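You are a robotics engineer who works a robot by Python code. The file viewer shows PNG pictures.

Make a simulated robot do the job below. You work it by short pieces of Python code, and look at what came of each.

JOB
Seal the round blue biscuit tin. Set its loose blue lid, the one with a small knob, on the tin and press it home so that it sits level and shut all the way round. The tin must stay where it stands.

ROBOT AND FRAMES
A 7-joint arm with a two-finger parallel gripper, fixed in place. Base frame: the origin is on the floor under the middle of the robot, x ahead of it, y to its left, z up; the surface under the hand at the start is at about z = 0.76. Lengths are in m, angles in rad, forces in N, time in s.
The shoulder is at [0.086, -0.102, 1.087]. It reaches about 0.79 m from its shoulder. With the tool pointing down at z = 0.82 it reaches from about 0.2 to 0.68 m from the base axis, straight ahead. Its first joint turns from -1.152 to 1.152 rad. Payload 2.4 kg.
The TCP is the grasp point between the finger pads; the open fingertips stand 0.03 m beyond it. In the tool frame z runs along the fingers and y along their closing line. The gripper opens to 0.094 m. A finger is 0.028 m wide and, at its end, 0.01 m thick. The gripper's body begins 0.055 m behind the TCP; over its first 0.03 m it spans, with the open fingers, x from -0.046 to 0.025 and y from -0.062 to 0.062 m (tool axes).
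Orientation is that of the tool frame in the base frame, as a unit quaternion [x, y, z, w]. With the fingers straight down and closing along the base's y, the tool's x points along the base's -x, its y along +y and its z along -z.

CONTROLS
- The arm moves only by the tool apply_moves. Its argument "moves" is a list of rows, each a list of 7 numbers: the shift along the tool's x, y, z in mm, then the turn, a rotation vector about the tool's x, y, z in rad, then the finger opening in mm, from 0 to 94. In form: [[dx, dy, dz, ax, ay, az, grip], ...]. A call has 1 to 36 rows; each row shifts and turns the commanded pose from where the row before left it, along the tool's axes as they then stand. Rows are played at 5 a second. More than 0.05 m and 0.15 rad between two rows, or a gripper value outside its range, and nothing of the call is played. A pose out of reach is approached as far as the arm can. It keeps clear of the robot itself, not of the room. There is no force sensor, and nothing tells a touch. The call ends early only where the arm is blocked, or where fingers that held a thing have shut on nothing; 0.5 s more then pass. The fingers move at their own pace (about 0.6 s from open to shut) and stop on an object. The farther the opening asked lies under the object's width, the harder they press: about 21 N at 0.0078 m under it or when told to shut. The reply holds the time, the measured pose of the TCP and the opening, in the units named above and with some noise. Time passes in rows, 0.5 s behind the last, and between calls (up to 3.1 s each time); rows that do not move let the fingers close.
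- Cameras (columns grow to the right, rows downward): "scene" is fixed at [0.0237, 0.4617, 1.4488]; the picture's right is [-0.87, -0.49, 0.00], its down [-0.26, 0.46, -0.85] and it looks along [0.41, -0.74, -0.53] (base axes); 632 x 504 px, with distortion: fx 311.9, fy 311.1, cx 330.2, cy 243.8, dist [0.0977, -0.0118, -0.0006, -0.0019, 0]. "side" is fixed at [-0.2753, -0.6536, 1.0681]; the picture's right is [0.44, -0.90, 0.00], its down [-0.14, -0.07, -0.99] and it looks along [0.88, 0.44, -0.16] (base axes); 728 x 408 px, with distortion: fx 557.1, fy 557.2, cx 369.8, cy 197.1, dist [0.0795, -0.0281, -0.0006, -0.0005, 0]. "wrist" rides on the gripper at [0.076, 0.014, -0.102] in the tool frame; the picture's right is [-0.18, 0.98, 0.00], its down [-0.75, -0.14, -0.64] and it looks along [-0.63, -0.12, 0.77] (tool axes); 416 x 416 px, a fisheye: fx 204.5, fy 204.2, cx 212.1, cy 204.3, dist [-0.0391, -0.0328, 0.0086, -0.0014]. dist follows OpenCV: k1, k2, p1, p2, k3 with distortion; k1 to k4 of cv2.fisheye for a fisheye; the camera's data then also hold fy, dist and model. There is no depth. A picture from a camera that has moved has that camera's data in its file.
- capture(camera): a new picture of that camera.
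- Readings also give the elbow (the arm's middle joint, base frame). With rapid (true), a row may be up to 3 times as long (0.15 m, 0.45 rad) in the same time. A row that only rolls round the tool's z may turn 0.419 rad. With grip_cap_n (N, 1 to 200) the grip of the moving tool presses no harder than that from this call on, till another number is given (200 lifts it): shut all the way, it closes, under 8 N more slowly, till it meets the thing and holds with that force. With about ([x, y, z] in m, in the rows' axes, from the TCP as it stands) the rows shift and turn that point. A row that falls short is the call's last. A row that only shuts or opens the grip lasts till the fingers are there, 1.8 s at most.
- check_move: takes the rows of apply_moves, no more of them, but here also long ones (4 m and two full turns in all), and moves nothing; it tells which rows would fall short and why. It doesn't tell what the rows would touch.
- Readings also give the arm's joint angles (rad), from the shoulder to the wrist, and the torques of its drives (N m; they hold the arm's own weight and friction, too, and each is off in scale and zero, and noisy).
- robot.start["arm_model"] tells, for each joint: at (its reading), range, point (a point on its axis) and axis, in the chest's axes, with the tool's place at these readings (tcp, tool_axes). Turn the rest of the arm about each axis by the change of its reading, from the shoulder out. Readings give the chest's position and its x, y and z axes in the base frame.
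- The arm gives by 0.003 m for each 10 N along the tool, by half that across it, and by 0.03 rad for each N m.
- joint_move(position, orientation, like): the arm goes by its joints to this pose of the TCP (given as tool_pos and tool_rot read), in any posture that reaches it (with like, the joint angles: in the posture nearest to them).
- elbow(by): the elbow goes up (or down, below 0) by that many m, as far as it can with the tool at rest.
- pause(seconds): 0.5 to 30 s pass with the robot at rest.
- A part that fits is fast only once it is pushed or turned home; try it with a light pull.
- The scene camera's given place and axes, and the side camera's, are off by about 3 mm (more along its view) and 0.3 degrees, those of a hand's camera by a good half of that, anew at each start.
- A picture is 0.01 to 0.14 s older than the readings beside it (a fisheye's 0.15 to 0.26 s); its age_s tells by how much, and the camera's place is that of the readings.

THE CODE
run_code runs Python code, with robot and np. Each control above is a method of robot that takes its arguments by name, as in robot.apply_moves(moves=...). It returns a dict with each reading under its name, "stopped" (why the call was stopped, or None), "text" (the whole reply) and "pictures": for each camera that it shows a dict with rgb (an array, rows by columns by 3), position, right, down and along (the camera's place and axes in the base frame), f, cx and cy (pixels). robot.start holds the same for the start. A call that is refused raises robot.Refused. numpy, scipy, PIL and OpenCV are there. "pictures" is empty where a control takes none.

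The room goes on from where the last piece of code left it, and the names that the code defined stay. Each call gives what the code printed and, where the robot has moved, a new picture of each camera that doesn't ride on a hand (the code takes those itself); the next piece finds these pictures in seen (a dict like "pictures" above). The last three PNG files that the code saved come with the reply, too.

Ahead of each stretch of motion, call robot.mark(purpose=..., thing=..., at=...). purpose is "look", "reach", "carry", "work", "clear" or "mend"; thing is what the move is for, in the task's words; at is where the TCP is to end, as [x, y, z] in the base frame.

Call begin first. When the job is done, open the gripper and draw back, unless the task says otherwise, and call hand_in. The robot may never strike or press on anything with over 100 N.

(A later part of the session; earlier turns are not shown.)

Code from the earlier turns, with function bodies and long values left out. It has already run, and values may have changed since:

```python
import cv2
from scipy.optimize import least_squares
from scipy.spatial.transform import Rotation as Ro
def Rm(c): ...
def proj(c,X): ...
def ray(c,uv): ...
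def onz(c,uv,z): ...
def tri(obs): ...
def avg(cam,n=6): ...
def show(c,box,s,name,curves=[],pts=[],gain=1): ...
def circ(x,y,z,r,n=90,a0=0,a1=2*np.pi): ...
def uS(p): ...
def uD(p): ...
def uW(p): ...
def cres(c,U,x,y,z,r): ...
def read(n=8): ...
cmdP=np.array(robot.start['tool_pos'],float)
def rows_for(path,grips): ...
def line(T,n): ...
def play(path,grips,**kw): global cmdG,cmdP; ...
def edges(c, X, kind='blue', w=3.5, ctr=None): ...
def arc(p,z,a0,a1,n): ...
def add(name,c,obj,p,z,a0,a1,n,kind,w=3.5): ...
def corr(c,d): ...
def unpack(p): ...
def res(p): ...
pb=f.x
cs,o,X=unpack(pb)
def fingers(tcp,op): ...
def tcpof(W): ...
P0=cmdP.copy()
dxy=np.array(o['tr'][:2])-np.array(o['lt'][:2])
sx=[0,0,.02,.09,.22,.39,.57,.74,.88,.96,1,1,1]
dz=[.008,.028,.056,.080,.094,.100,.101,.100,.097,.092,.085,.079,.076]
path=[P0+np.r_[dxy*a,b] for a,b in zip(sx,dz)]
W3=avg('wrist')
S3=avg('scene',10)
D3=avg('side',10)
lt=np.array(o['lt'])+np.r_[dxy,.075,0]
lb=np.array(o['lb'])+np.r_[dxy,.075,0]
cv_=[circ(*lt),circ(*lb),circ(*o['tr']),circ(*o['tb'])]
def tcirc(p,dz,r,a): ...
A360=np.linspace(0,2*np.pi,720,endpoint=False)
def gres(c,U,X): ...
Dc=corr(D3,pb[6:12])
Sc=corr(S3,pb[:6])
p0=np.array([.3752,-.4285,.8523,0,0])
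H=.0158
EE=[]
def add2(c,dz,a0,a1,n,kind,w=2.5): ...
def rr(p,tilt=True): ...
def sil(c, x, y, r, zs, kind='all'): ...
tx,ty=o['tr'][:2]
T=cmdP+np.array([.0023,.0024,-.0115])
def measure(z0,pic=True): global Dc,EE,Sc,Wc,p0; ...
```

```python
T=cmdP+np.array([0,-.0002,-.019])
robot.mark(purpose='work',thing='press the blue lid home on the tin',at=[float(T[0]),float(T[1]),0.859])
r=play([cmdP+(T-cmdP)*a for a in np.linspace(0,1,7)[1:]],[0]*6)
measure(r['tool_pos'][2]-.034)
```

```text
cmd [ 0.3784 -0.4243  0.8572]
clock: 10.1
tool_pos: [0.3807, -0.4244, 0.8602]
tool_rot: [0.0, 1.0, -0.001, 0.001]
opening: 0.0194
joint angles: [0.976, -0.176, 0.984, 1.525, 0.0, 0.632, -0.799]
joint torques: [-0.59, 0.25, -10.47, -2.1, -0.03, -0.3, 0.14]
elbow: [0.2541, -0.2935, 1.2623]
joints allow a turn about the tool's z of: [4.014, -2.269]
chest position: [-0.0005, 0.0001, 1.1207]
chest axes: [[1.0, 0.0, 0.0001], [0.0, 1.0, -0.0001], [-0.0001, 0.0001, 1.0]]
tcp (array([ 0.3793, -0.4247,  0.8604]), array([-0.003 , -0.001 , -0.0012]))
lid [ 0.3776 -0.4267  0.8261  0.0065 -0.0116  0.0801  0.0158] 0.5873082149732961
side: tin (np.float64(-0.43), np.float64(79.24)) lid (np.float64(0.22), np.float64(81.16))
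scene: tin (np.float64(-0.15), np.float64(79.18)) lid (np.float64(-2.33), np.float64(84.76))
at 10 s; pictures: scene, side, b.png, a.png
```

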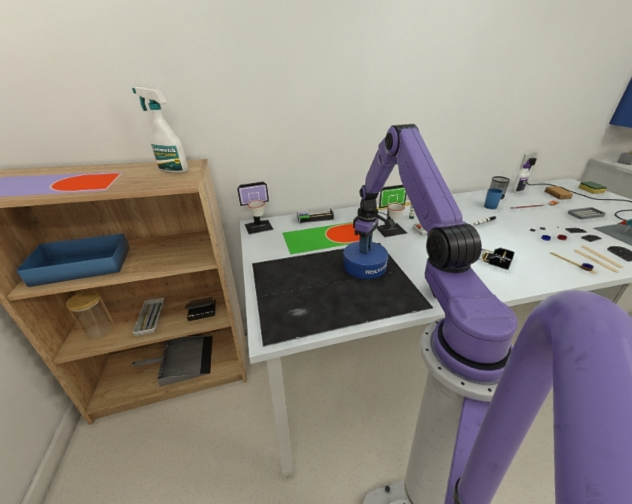

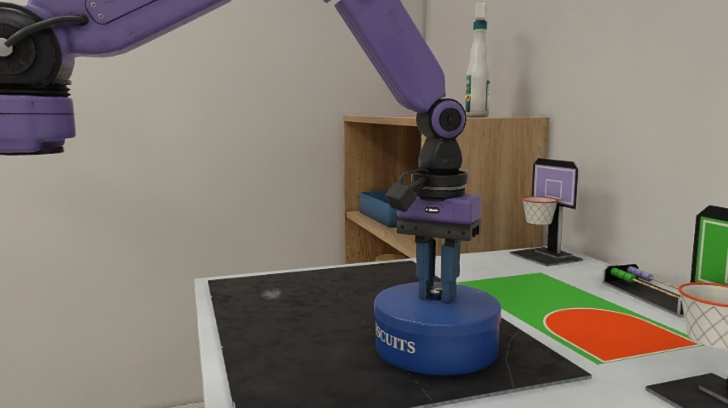

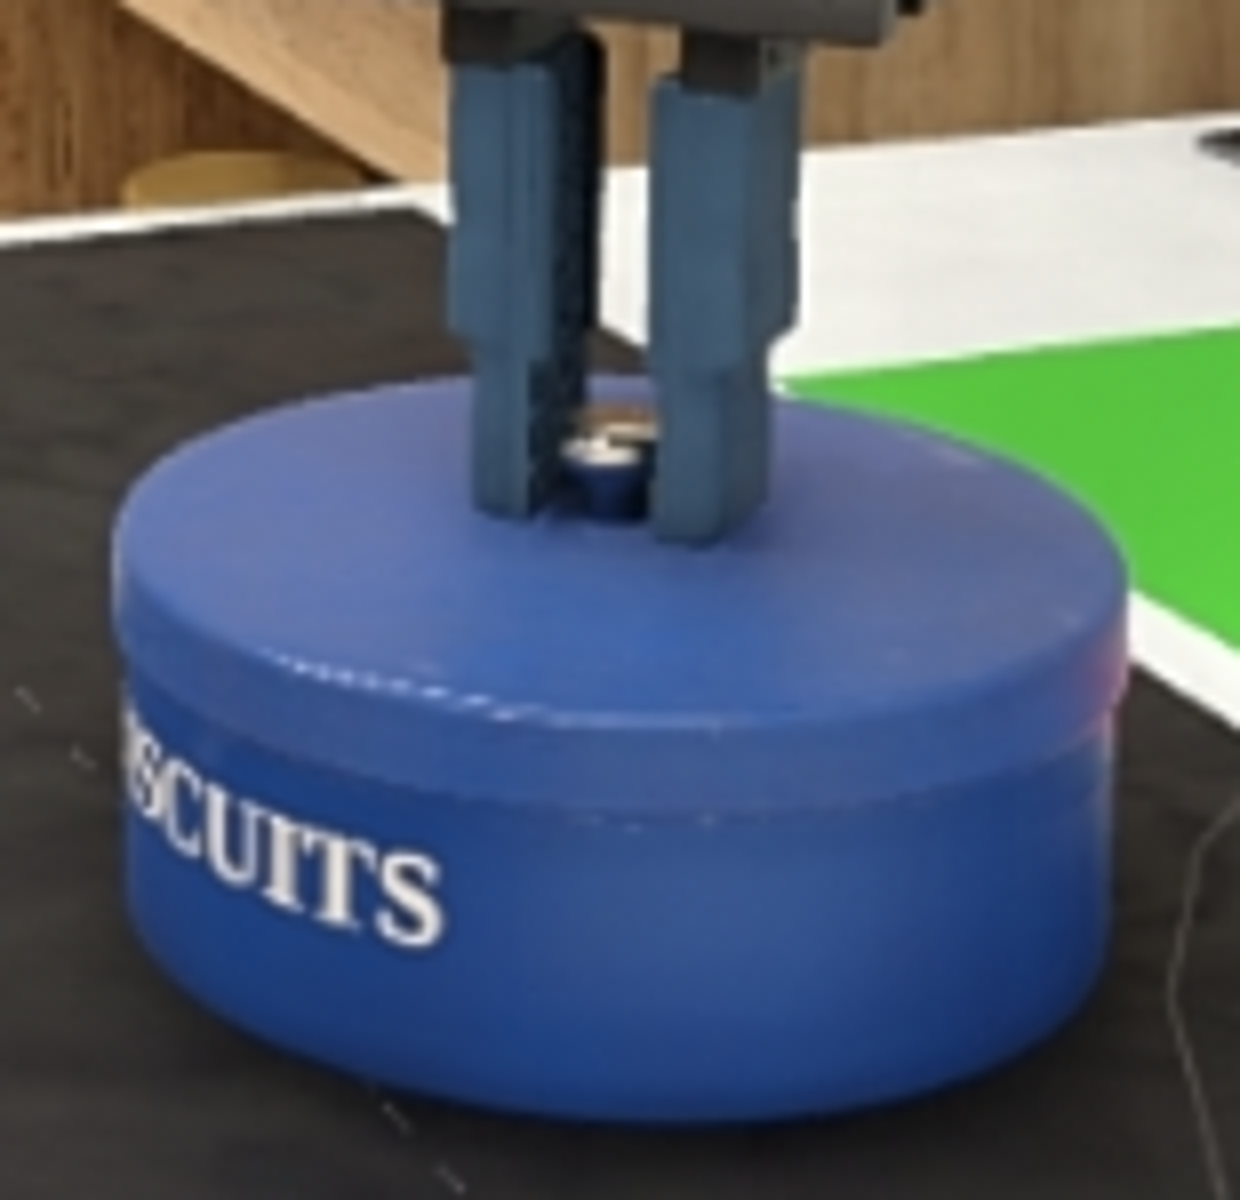

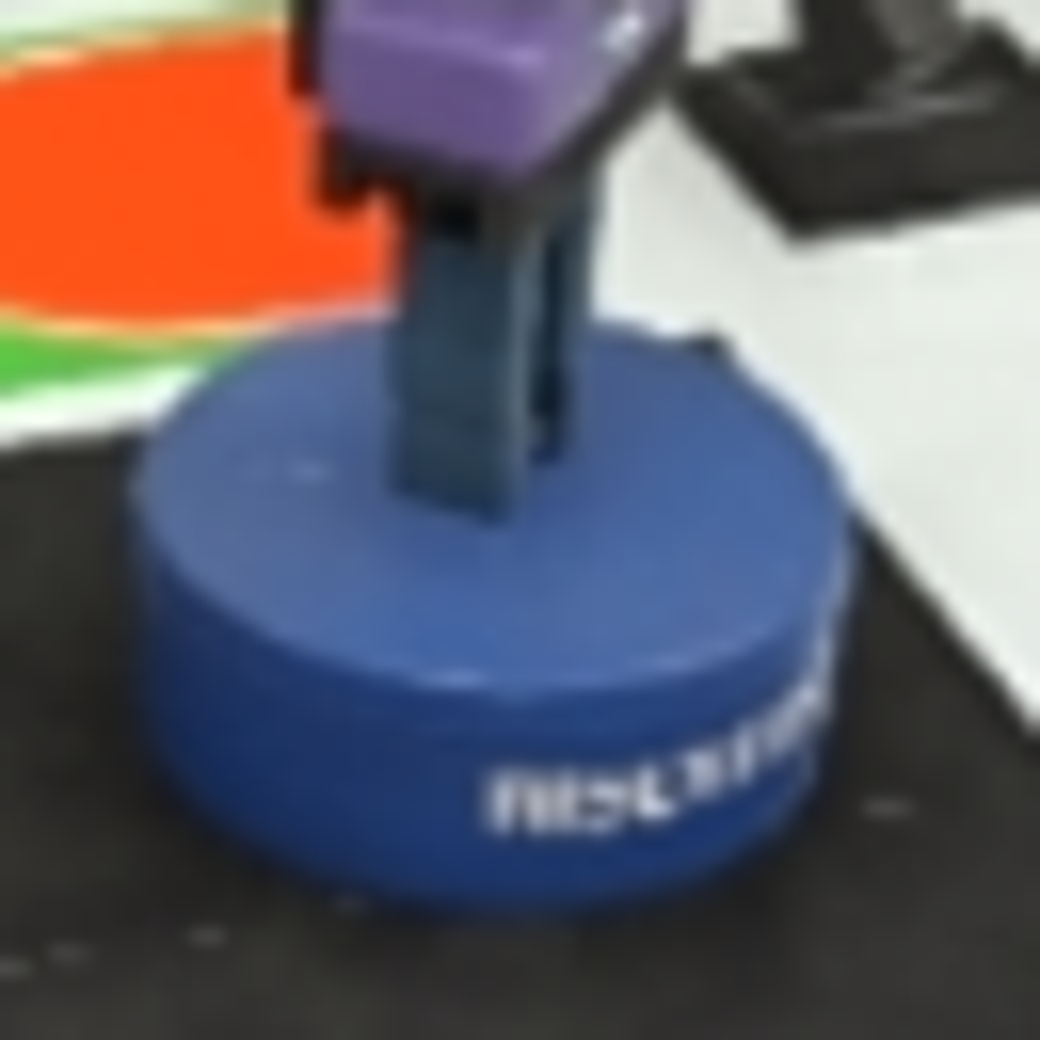

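```python
Dprev=Dc;Wprev=Wc
T=cmdP+np.array([0,0,-.011])
robot.mark(purpose='work',thing='press the blue lid home on the tin',at=[float(T[0]),float(T[1]),0.858])
r=play([cmdP+(T-cmdP)*a for a in (.25,.5,.75,1)],[0]*4)
measure(.825)
```

```text
cmd [ 0.3784 -0.4243  0.8462]
clock: 11.1
tool_pos: [0.3803, -0.4247, 0.8585]
tool_rot: [0.0, 1.0, -0.001, 0.0]
opening: 0.0197
joint angles: [0.974, -0.175, 0.988, 1.522, -0.002, 0.632, -0.798]
joint torques: [-0.81, 0.1, 2.99, 0.0, 0.04, -1.37, 0.11]
elbow: [0.2562, -0.2926, 1.2572]
joints allow a turn about the tool's z of: [4.014, -2.269]
chest position: [-0.0008, 0.0004, 1.1207]
chest axes: [[1.0, 0.0, 0.0004], [0.0, 1.0, -0.0004], [-0.0004, 0.0004, 1.0]]
tcp (array([ 0.3794, -0.4244,  0.8602]), array([-0.0023, -0.0018, -0.0027]))
lid [ 0.3778 -0.4269  0.8251  0.0052 -0.0069  0.0801  0.0158] 0.5130631521418462
side: tin (np.float64(-0.49), np.float64(79.23)) lid (np.float64(0.06), np.float64(81.19))
scene: tin (np.float64(0.07), np.float64(79.36)) lid (np.float64(-2.2), np.float64(85.03))
at 11 s; pictures: scene, side, b.png, a.png
```

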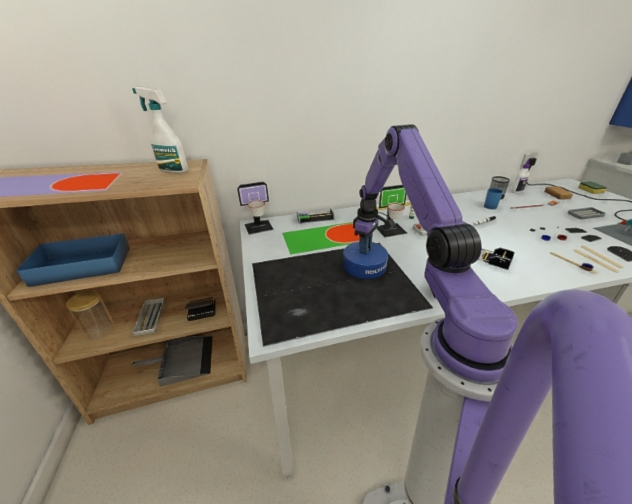

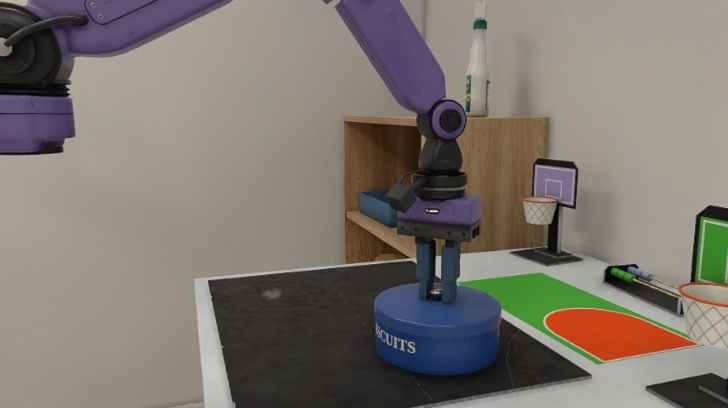

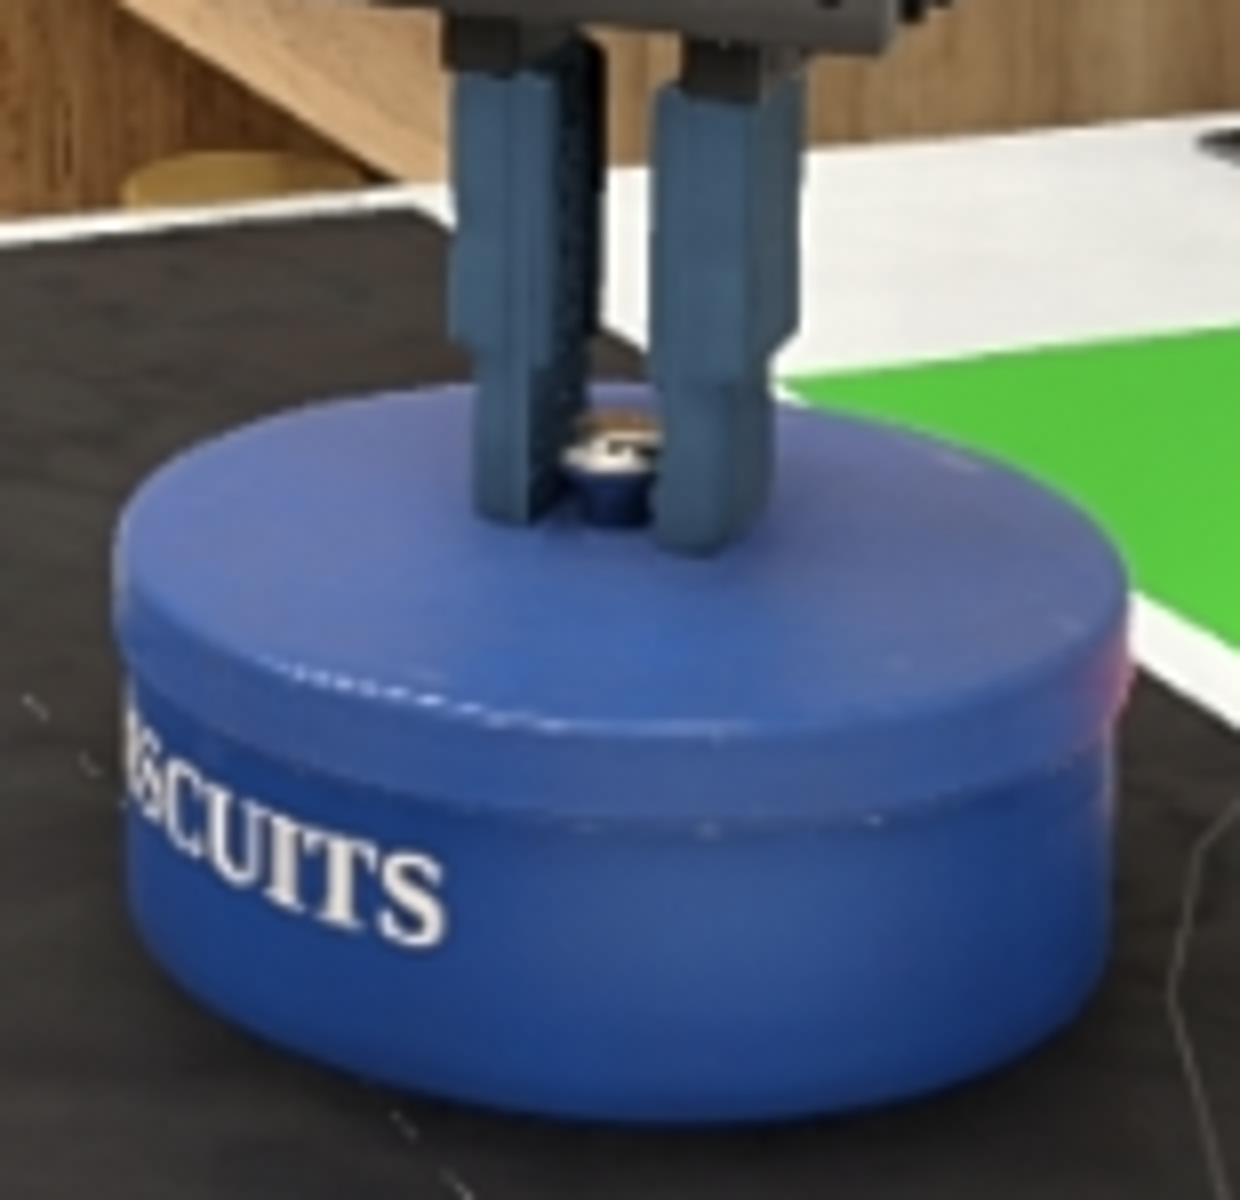

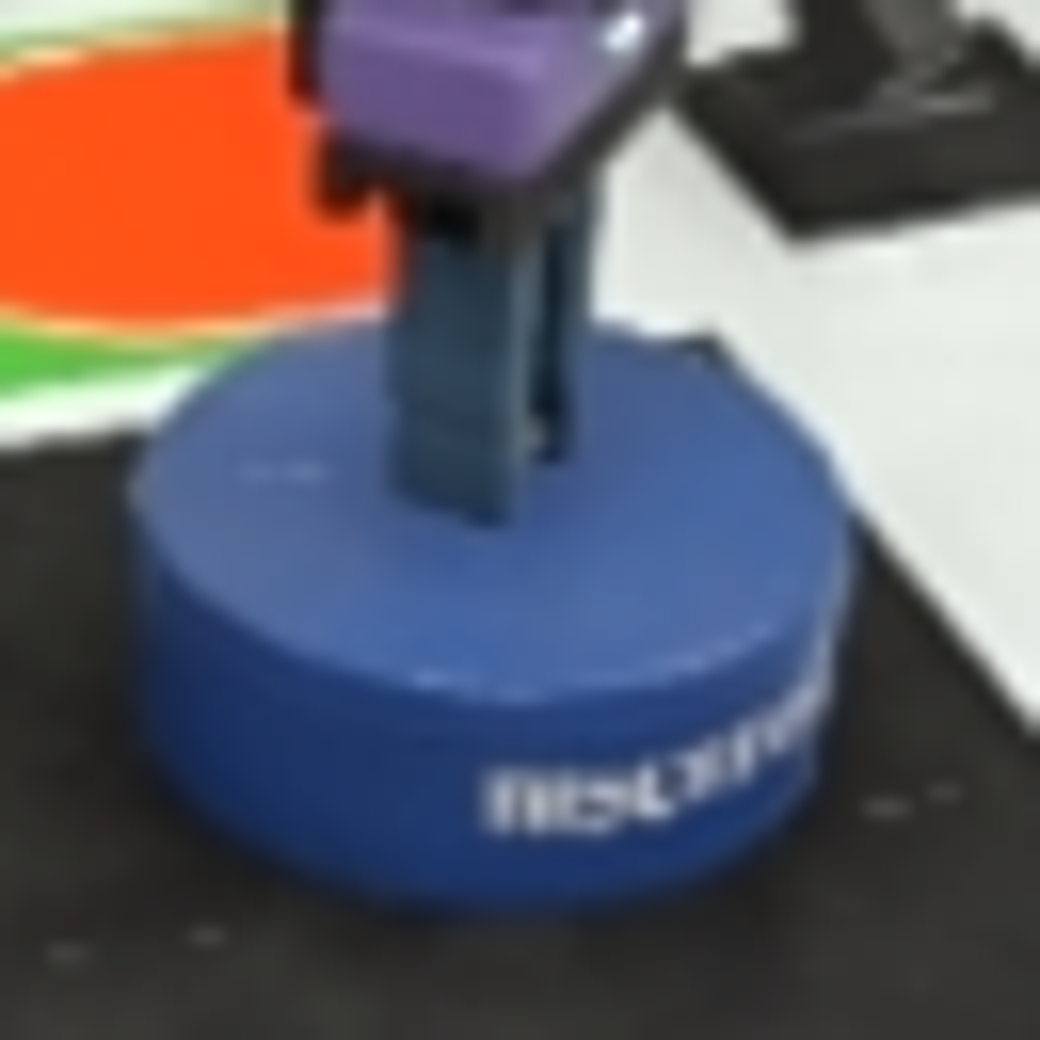

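```python
Dprev2=Dc
T=cmdP+np.array([0,0,-.005])
robot.mark(purpose='work',thing='press the blue lid home on the tin',at=[float(T[0]),float(T[1]),0.858])
r=play([cmdP+(T-cmdP)*a for a in (.5,1)],[0]*2)
measure(.825)
def shift(A,B,box):
    a=A['rgb'][box[1]:box[3],box[0]:box[2]].mean(2).astype(np.float32);b=B['rgb'][box[1]:box[3],box[0]:box[2]].mean(2).astype(np.float32)
    M=np.eye(2,3,dtype=np.float32); _,M=cv2.findTransformECC(a,b,M,cv2.MOTION_TRANSLATION,(3,100,1e-6),None,3); return np.round(M[:,2],2)
boxes={'lidL':(378,281,414,300),'lidR':(464,286,502,312),'text':(380,334,420,358),'bottom':(385,358,490,380),'ref':(535,303,600,345)}
for k,b in boxes.items(): print(k,shift(Dprev,Dprev2,b),shift(Dprev2,Dc,b))
```

```text
cmd [ 0.3784 -0.4243  0.8412]
clock: 12.0
tool_pos: [0.3806, -0.4242, 0.8598]
tool_rot: [0.0, 1.0, -0.001, 0.0]
opening: 0.0197
joint angles: [0.97, -0.171, 0.984, 1.522, -0.002, 0.634, -0.799]
joint torques: [-0.2, 0.23, -11.79, -1.88, 0.01, -0.12, 0.11]
elbow: [0.2555, -0.2966, 1.2598]
joints allow a turn about the tool's z of: [3.84, -2.269]
chest position: [-0.0005, 0.0001, 1.1207]
chest axes: [[1.0, 0.0, 0.0001], [0.0, 1.0, -0.0001], [-0.0001, 0.0001, 1.0]]
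stopped in row 2: the arm was blocked; the commanded pose is now the measured one
tcp (array([ 0.3815, -0.4255,  0.8616]), array([-0.0013,  0.0002,  0.0006]))
lid [ 0.378  -0.4271  0.8257  0.0055 -0.0126  0.0802  0.0158] 0.5982204752416841
side: tin (np.float64(-0.49), np.float64(79.23)) lid (np.float64(-0.89), np.float64(80.97))
scene: tin (np.float64(0.21), np.float64(79.19)) lid (np.float64(-2.42), np.float64(84.67))
lidL [0.1  0.87] [ 0.21 -0.62]
Traceback (most recent call last):
  File "code14", line 11, in <module>
    for k,b in boxes.items(): print(k,shift(Dprev,Dprev2,b),shift(Dprev2,Dc,b))
                                      ~~~~~^^^^^^^^^^^^^^^^
  File "code14", line 9, in shift
    M=np.eye(2,3,dtype=np.float32); _,M=cv2.findTransformECC(a,b,M,cv2.MOTION_TRANSLATION,(3,100,1e-6),None,3); return np.round(M[:,2],2)
                                        ~~~~~~~~~~~~~~~~~~~~^^^^^^^^^^^^^^^^^^^^^^^^^^^^^^^^^^^^^^^^^^^^^^^^^^
cv2.error: OpenCV(4.12.0) /io/opencv/modules/video/src/ecc.cpp:589: error: (-7:Iterations do not converge) The algorithm stopped before its convergence. The correlation is going to be minimized. Images may be uncorrelated or non-overlapped in function 'findTransformECC'
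at 12 s; pictures: scene, side, b.png, a.png
```

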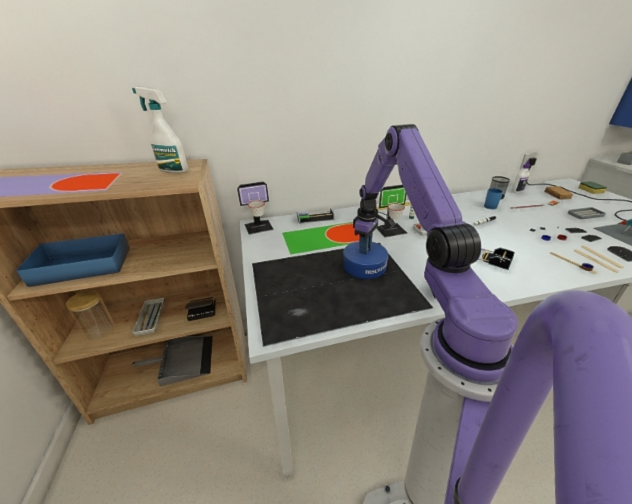

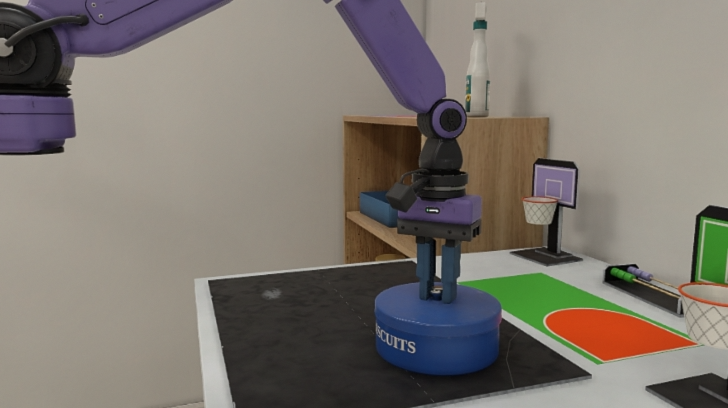

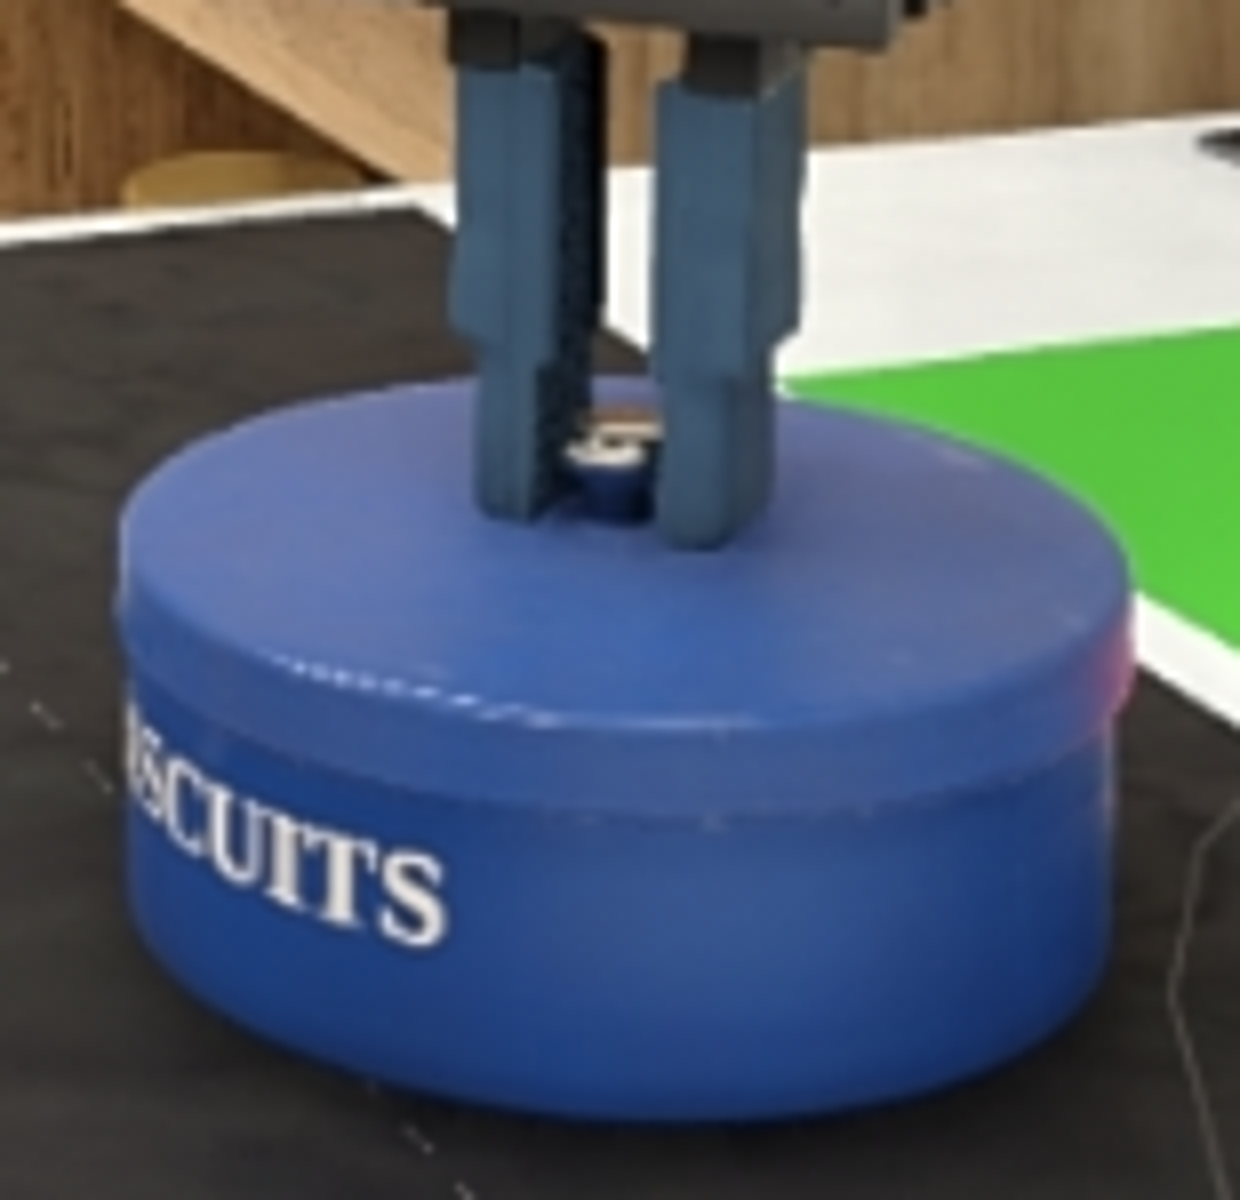

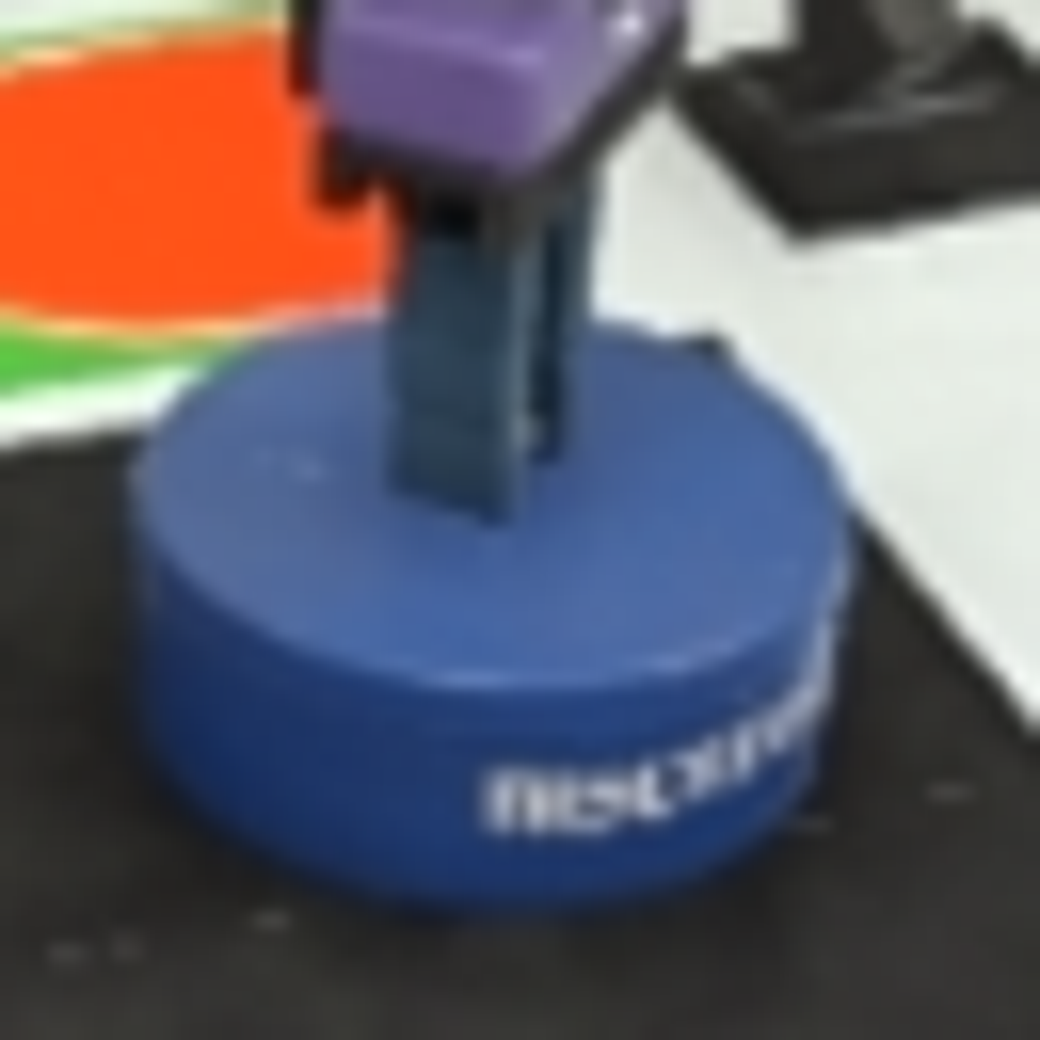

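```python
Dseat=Dc
cmdP=np.array([0.3790,-0.4245,0.8578])
T=cmdP+np.array([0,0,.0055])
robot.mark(purpose='work',thing='light pull on the blue lid to check the fit',at=[float(v) for v in T])
r=play([cmdP+(T-cmdP)*a for a in (.5,1)],[0]*2)
measure(.828)
for k,b in boxes.items():
    try: print(k,shift(Dseat,Dc,b))
    except Exception as e: print(k,'no fit')
```

```text
cmd [ 0.379  -0.4245  0.8633]
clock: 12.7
tool_pos: [0.3811, -0.4251, 0.8638]
tool_rot: [0.0, 1.0, 0.0, 0.0]
opening: 0.0195
joint angles: [0.97, -0.171, 0.976, 1.525, 0.0, 0.641, -0.799]
joint torques: [0.27, 0.05, -15.42, -2.21, 0.04, 0.14, 0.04]
elbow: [0.252, -0.2952, 1.2592]
joints allow a turn about the tool's z of: [4.014, -2.269]
chest position: [-0.0004, -0.0, 1.1207]
chest axes: [[1.0, 0.0, 0.0], [0.0, 1.0, 0.0], [0.0, 0.0, 1.0]]
tcp (array([ 0.3814, -0.424 ,  0.8642]), array([-0.0003, -0.0012,  0.0006]))
lid [ 0.3783 -0.4269  0.8296  0.007  -0.0147  0.0801  0.0158] 0.5289871568045337
side: tin (np.float64(-0.59), np.float64(79.2)) lid (np.float64(-0.5), np.float64(81.36))
scene: tin (np.float64(0.31), np.float64(79.37)) lid (np.float64(-2.16), np.float64(84.31))
lidL [-5.51 -1.  ]
lidR no fit
text [ 0.01 -0.08]
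bottom [ 0.05 -0.06]
ref [ 0.03 -0.02]
at 13 s; pictures: scene, side, b.png, a.png
```

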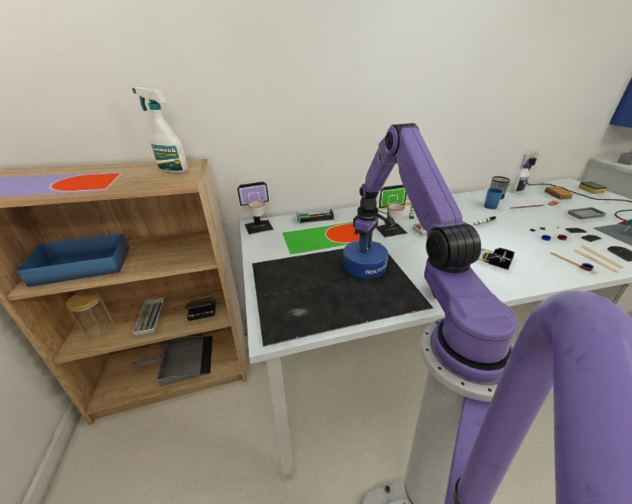

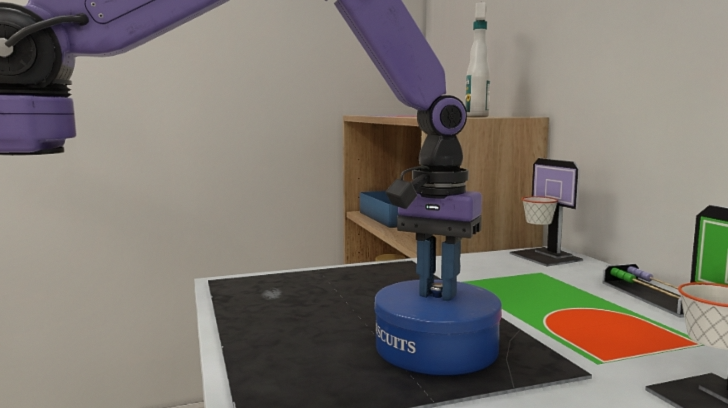

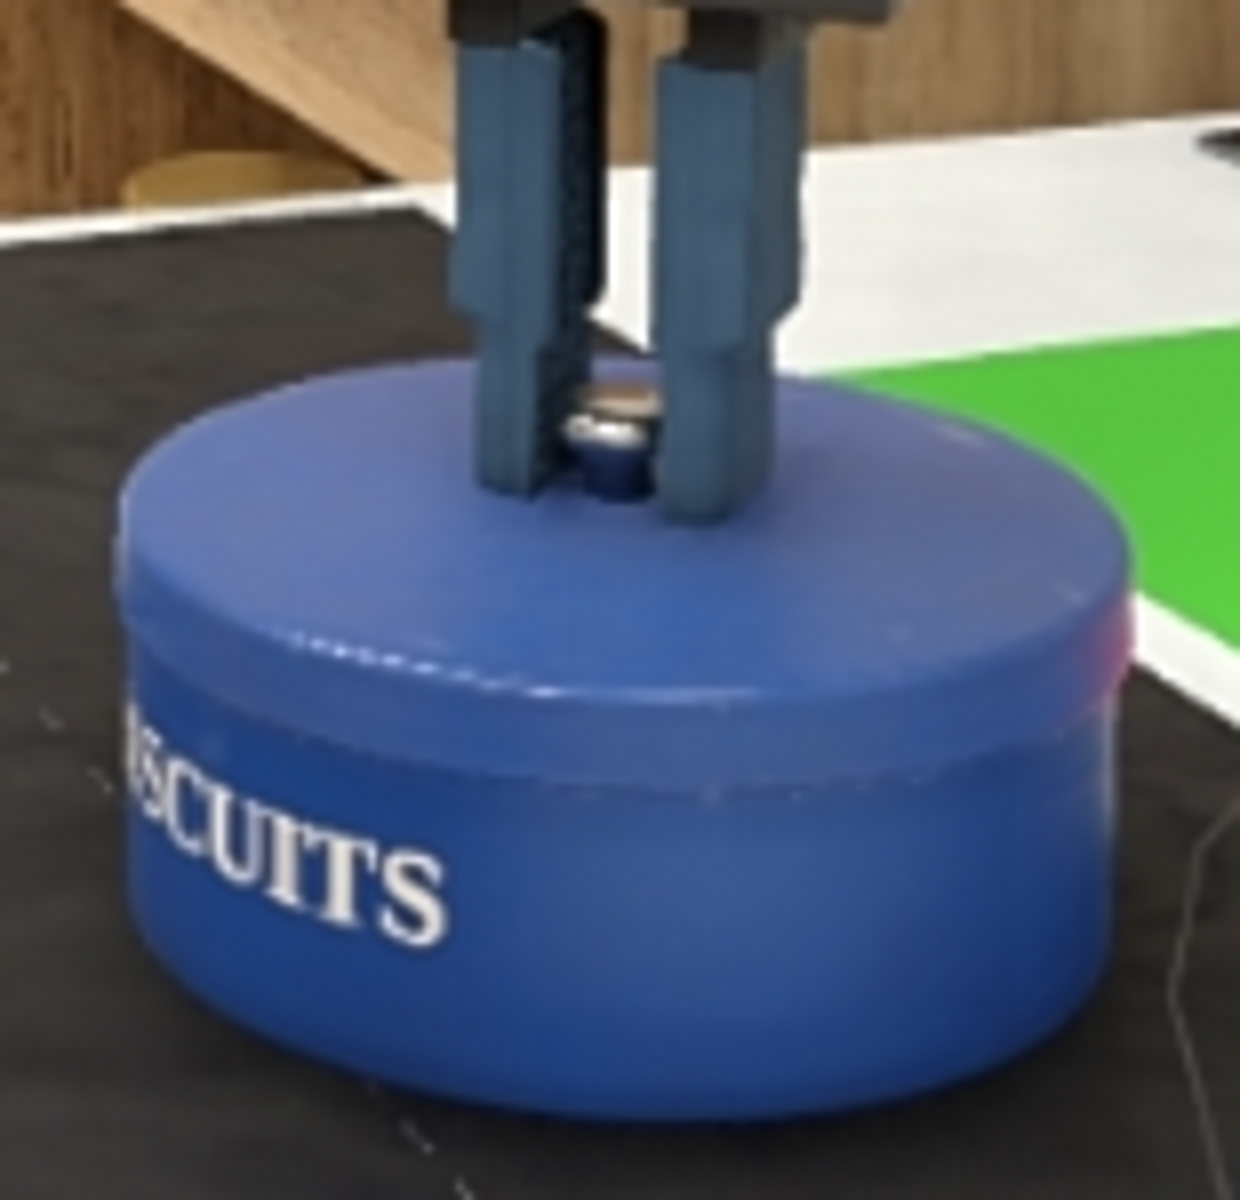

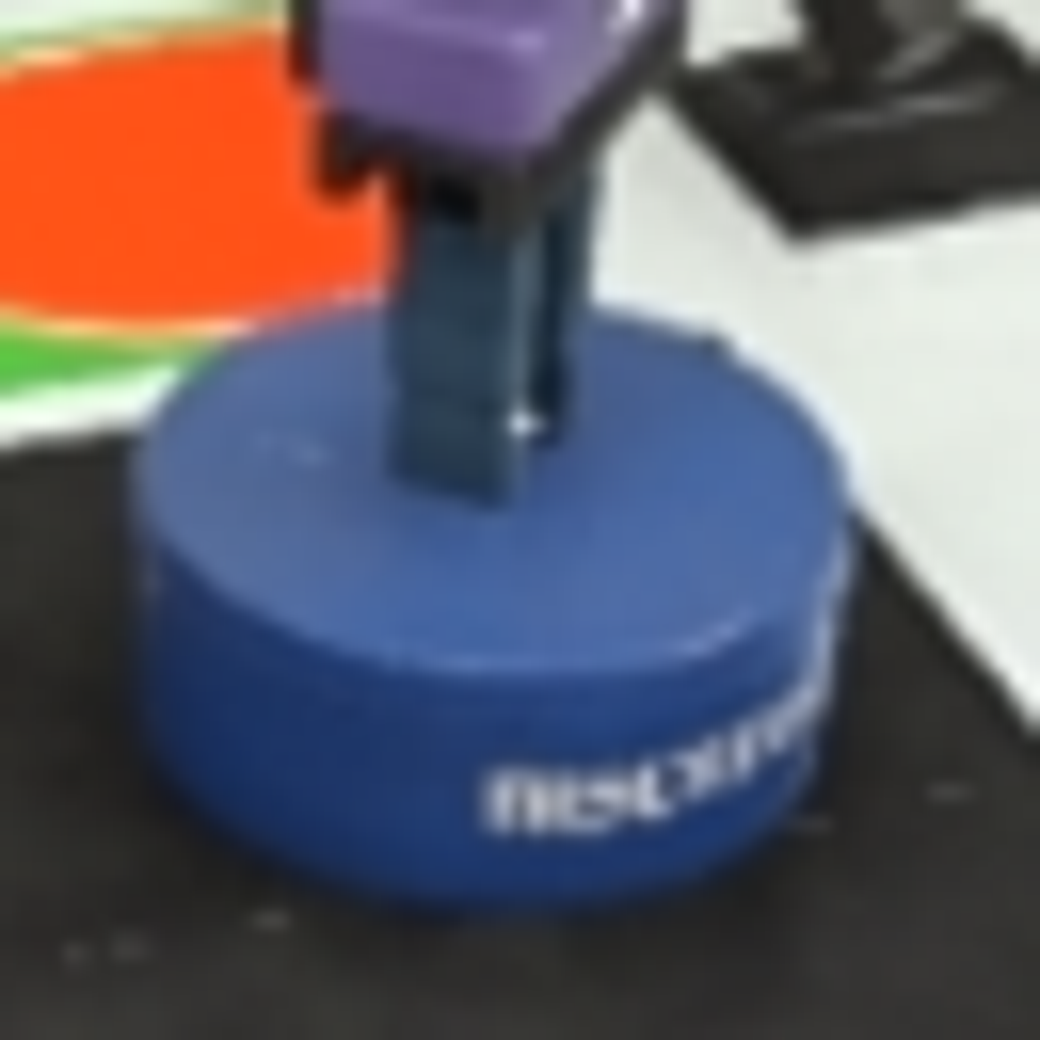

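```python
Dpull=Dc
seq=[('start',cs['D']),('hover',corr(D3,pb[6:12])),('p10',Dprev),('p45',Dprev2),('after',Dseat),('pull',Dpull)]
for k,b in {'text':(380,336,420,358),'bottom':(385,358,490,380),'matcorner':(565,362,600,390),'matcornerL':(200,272,230,295),'spot':(255,283,290,305),'ref':(535,303,600,345)}.items():
    out=[]
    for n,c in seq[1:]:
        try: out.append((n,shift(seq[0][1],c,b)))
        except Exception: out.append((n,None))
    print(k,out)
def zedge(c,x,y,z,r,angs,kind,w=3):
    out=[]
    for a0,a1 in angs:
        X=circ(x,y,z,r,24,np.radians(a0),np.radians(a1)); U=edges(c,X,kind,w,[x,y,z])
        f=least_squares(lambda p:cres(c,U,x,y,p[0],r),[z],loss='soft_l1',f_scale=.2,x_scale=.001); out.append(f.x[0]*1000)
    return np.round(out,2)
print('rim far',zedge(cs['D'],tx,ty,.8234,.0789,[(-50,-25),(-25,0)],'all'),'near',zedge(cs['D'],tx,ty,.8234,.0789,[(140,170),(170,200),(200,230),(230,260)],'blue'))
for (n,c),z in zip(seq[2:],[.826,.825,.826,.8296]):
    print(n,'top far',zedge(c,tx,ty,z,.0801,[(-45,-25),(-25,-5),(45,65),(65,85)],'all'),'skirt near',zedge(c,tx,ty,z-.0155,.0812,[(140,170),(170,200),(200,230),(230,260)],'all',2.5))
print('lid on mat',zedge(cs['D'],*o['lt'][:3],.0801,[(-25,-5),(45,65),(65,85)],'all'),zedge(cs['D'],*o['lb'][:3],.0812,[(140,170),(170,200)],'blue'))
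lx,ly=o['lt'][:2]
show(cs['D'],(345,268,380,295),30,'a.png',[circ(lx,ly,.780,.0055,30),circ(lx,ly,.7957,.0105,30)],gain=1.5)
show(cs['D'],(365,275,510,385),9,'b.png',gain=1.8)
```

```text
text [('hover', array([0.03, 0.02], dtype=float32)), ('p10', array([0.05, 0.03], dtype=float32)), ('p45', array([0.37, 0.12], dtype=float32)), ('after', array([ 0.43, -0.08], dtype=float32)), ('pull', array([ 0.47, -0.16], dtype=float32))]
bottom [('hover', array([-0.16, -0.04], dtype=float32)), ('p10', array([-0.16, -0.02], dtype=float32)), ('p45', array([ 0.07, -0.04], dtype=float32)), ('after', array([ 0.22, -0.13], dtype=float32)), ('pull', array([ 0.27, -0.18], dtype=float32))]
matcorner [('hover', array([ 0.04, -0.02], dtype=float32)), ('p10', array([0.01, 0.01], dtype=float32)), ('p45', array([0.05, 0.04], dtype=float32)), ('after', array([ 0.15, -0.08], dtype=float32)), ('pull', array([ 0.13, -0.09], dtype=float32))]
matcornerL [('hover', array([ 0.05, -0.06], dtype=float32)), ('p10', array([ 0.04, -0.06], dtype=float32)), ('p45', array([ 0.13, -0.06], dtype=float32)), ('after', array([ 0.22, -0.04], dtype=float32)), ('pull', array([ 0.23, -0.04], dtype=float32))]
spot [('hover', array([ 0.05, -0.  ], dtype=float32)), ('p10', array([0.04, 0.  ], dtype=float32)), ('p45', array([0.12, 0.02], dtype=float32)), ('after', array([ 0.2 , -0.03], dtype=float32)), ('pull', array([ 0.18, -0.02], dtype=float32))]
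ref [('hover', array([ 0.  , -0.03], dtype=float32)), ('p10', array([-0.01, -0.02], dtype=float32)), ('p45', array([-0.01, -0.02], dtype=float32)), ('after', array([ 0.01, -0.04], dtype=float32)), ('pull', array([ 0.04, -0.06], dtype=float32))]
rim far [822.71 822.68] near [823.47 823.37 823.35 823.51]
p10 top far [826.36 826.62 827.07 826.91] skirt near [812.57 812.5  812.35 812.05]
p45 top far [825.34 825.51 825.86 825.57] skirt near [811.4  811.36 811.33 810.29]
after top far [826.46 826.59 826.66 826.39] skirt near [812.56 812.31 811.91 810.43]
pull top far [830.42 830.65 830.83 830.46] skirt near [816.53 816.31 816.1  815.42]
lid on mat [780.42 780.45 780.37] [764.5 764.2]
at 13 s; pictures: a.png, b.png
```

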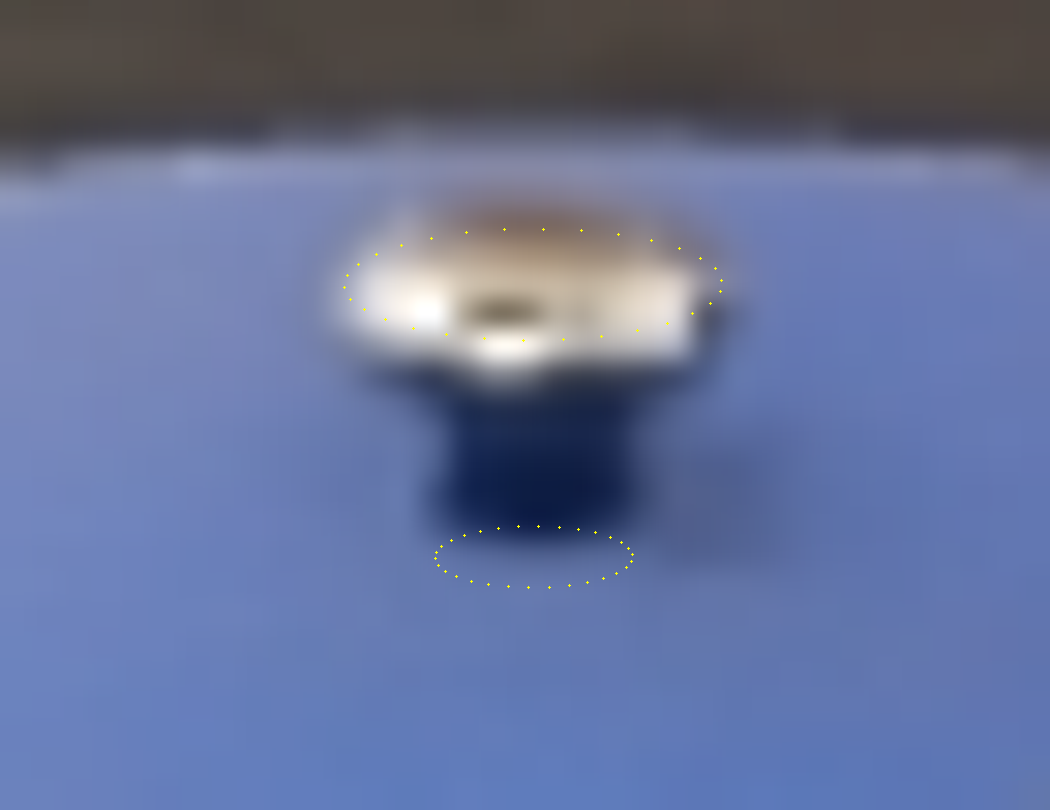

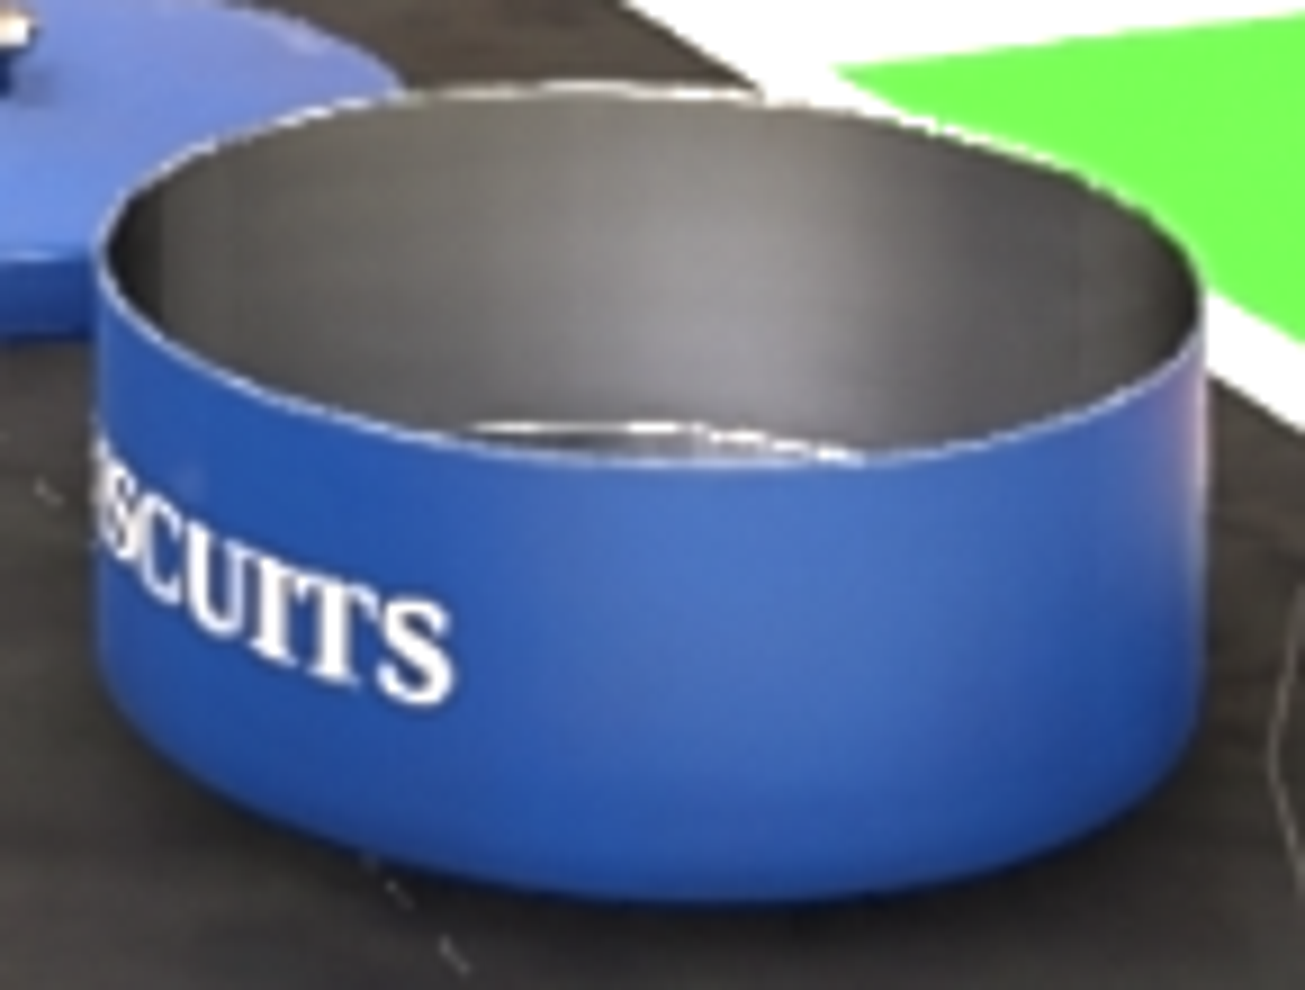

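```python
T=cmdP+np.array([0,0,.022])
robot.mark(purpose='mend',thing='lift the freed blue lid clear of the tin',at=[float(v) for v in T])
r=play(line(T,4),[0]*4)
measure(.8515)
print(shift(Dpull,Dc,boxes['text']))
```

```text
cmd [ 0.379  -0.4245  0.8853]
clock: 13.8
tool_pos: [0.3811, -0.425, 0.8873]
tool_rot: [0.0, 1.0, -0.001, 0.001]
opening: 0.0195
joint angles: [0.969, -0.169, 0.918, 1.541, 0.0, 0.682, -0.799]
joint torques: [0.01, 0.19, -14.51, -2.42, 0.04, 0.11, 0.06]
elbow: [0.2481, -0.2895, 1.2774]
joints allow a turn about the tool's z of: [4.014, -2.269]
chest position: [-0.0004, -0.0, 1.1207]
chest axes: [[1.0, 0.0, 0.0], [0.0, 1.0, 0.0], [0.0, 0.0, 1.0]]
tcp (array([ 0.3808, -0.4262,  0.8877]), array([-0.0024, -0.0018, -0.0009]))
lid [ 0.3785 -0.4272  0.8525  0.0056 -0.0135  0.08    0.0158] 0.32295160339061263
side: tin (np.float64(-0.56), np.float64(79.17)) lid (np.float64(-1.04), np.float64(81.12))
scene: tin (np.float64(0.11), np.float64(78.82)) lid (np.float64(1.31), np.float64(79.4))
[ 0.02 -0.03]
at 14 s; pictures: scene, side, b.png, a.png
```

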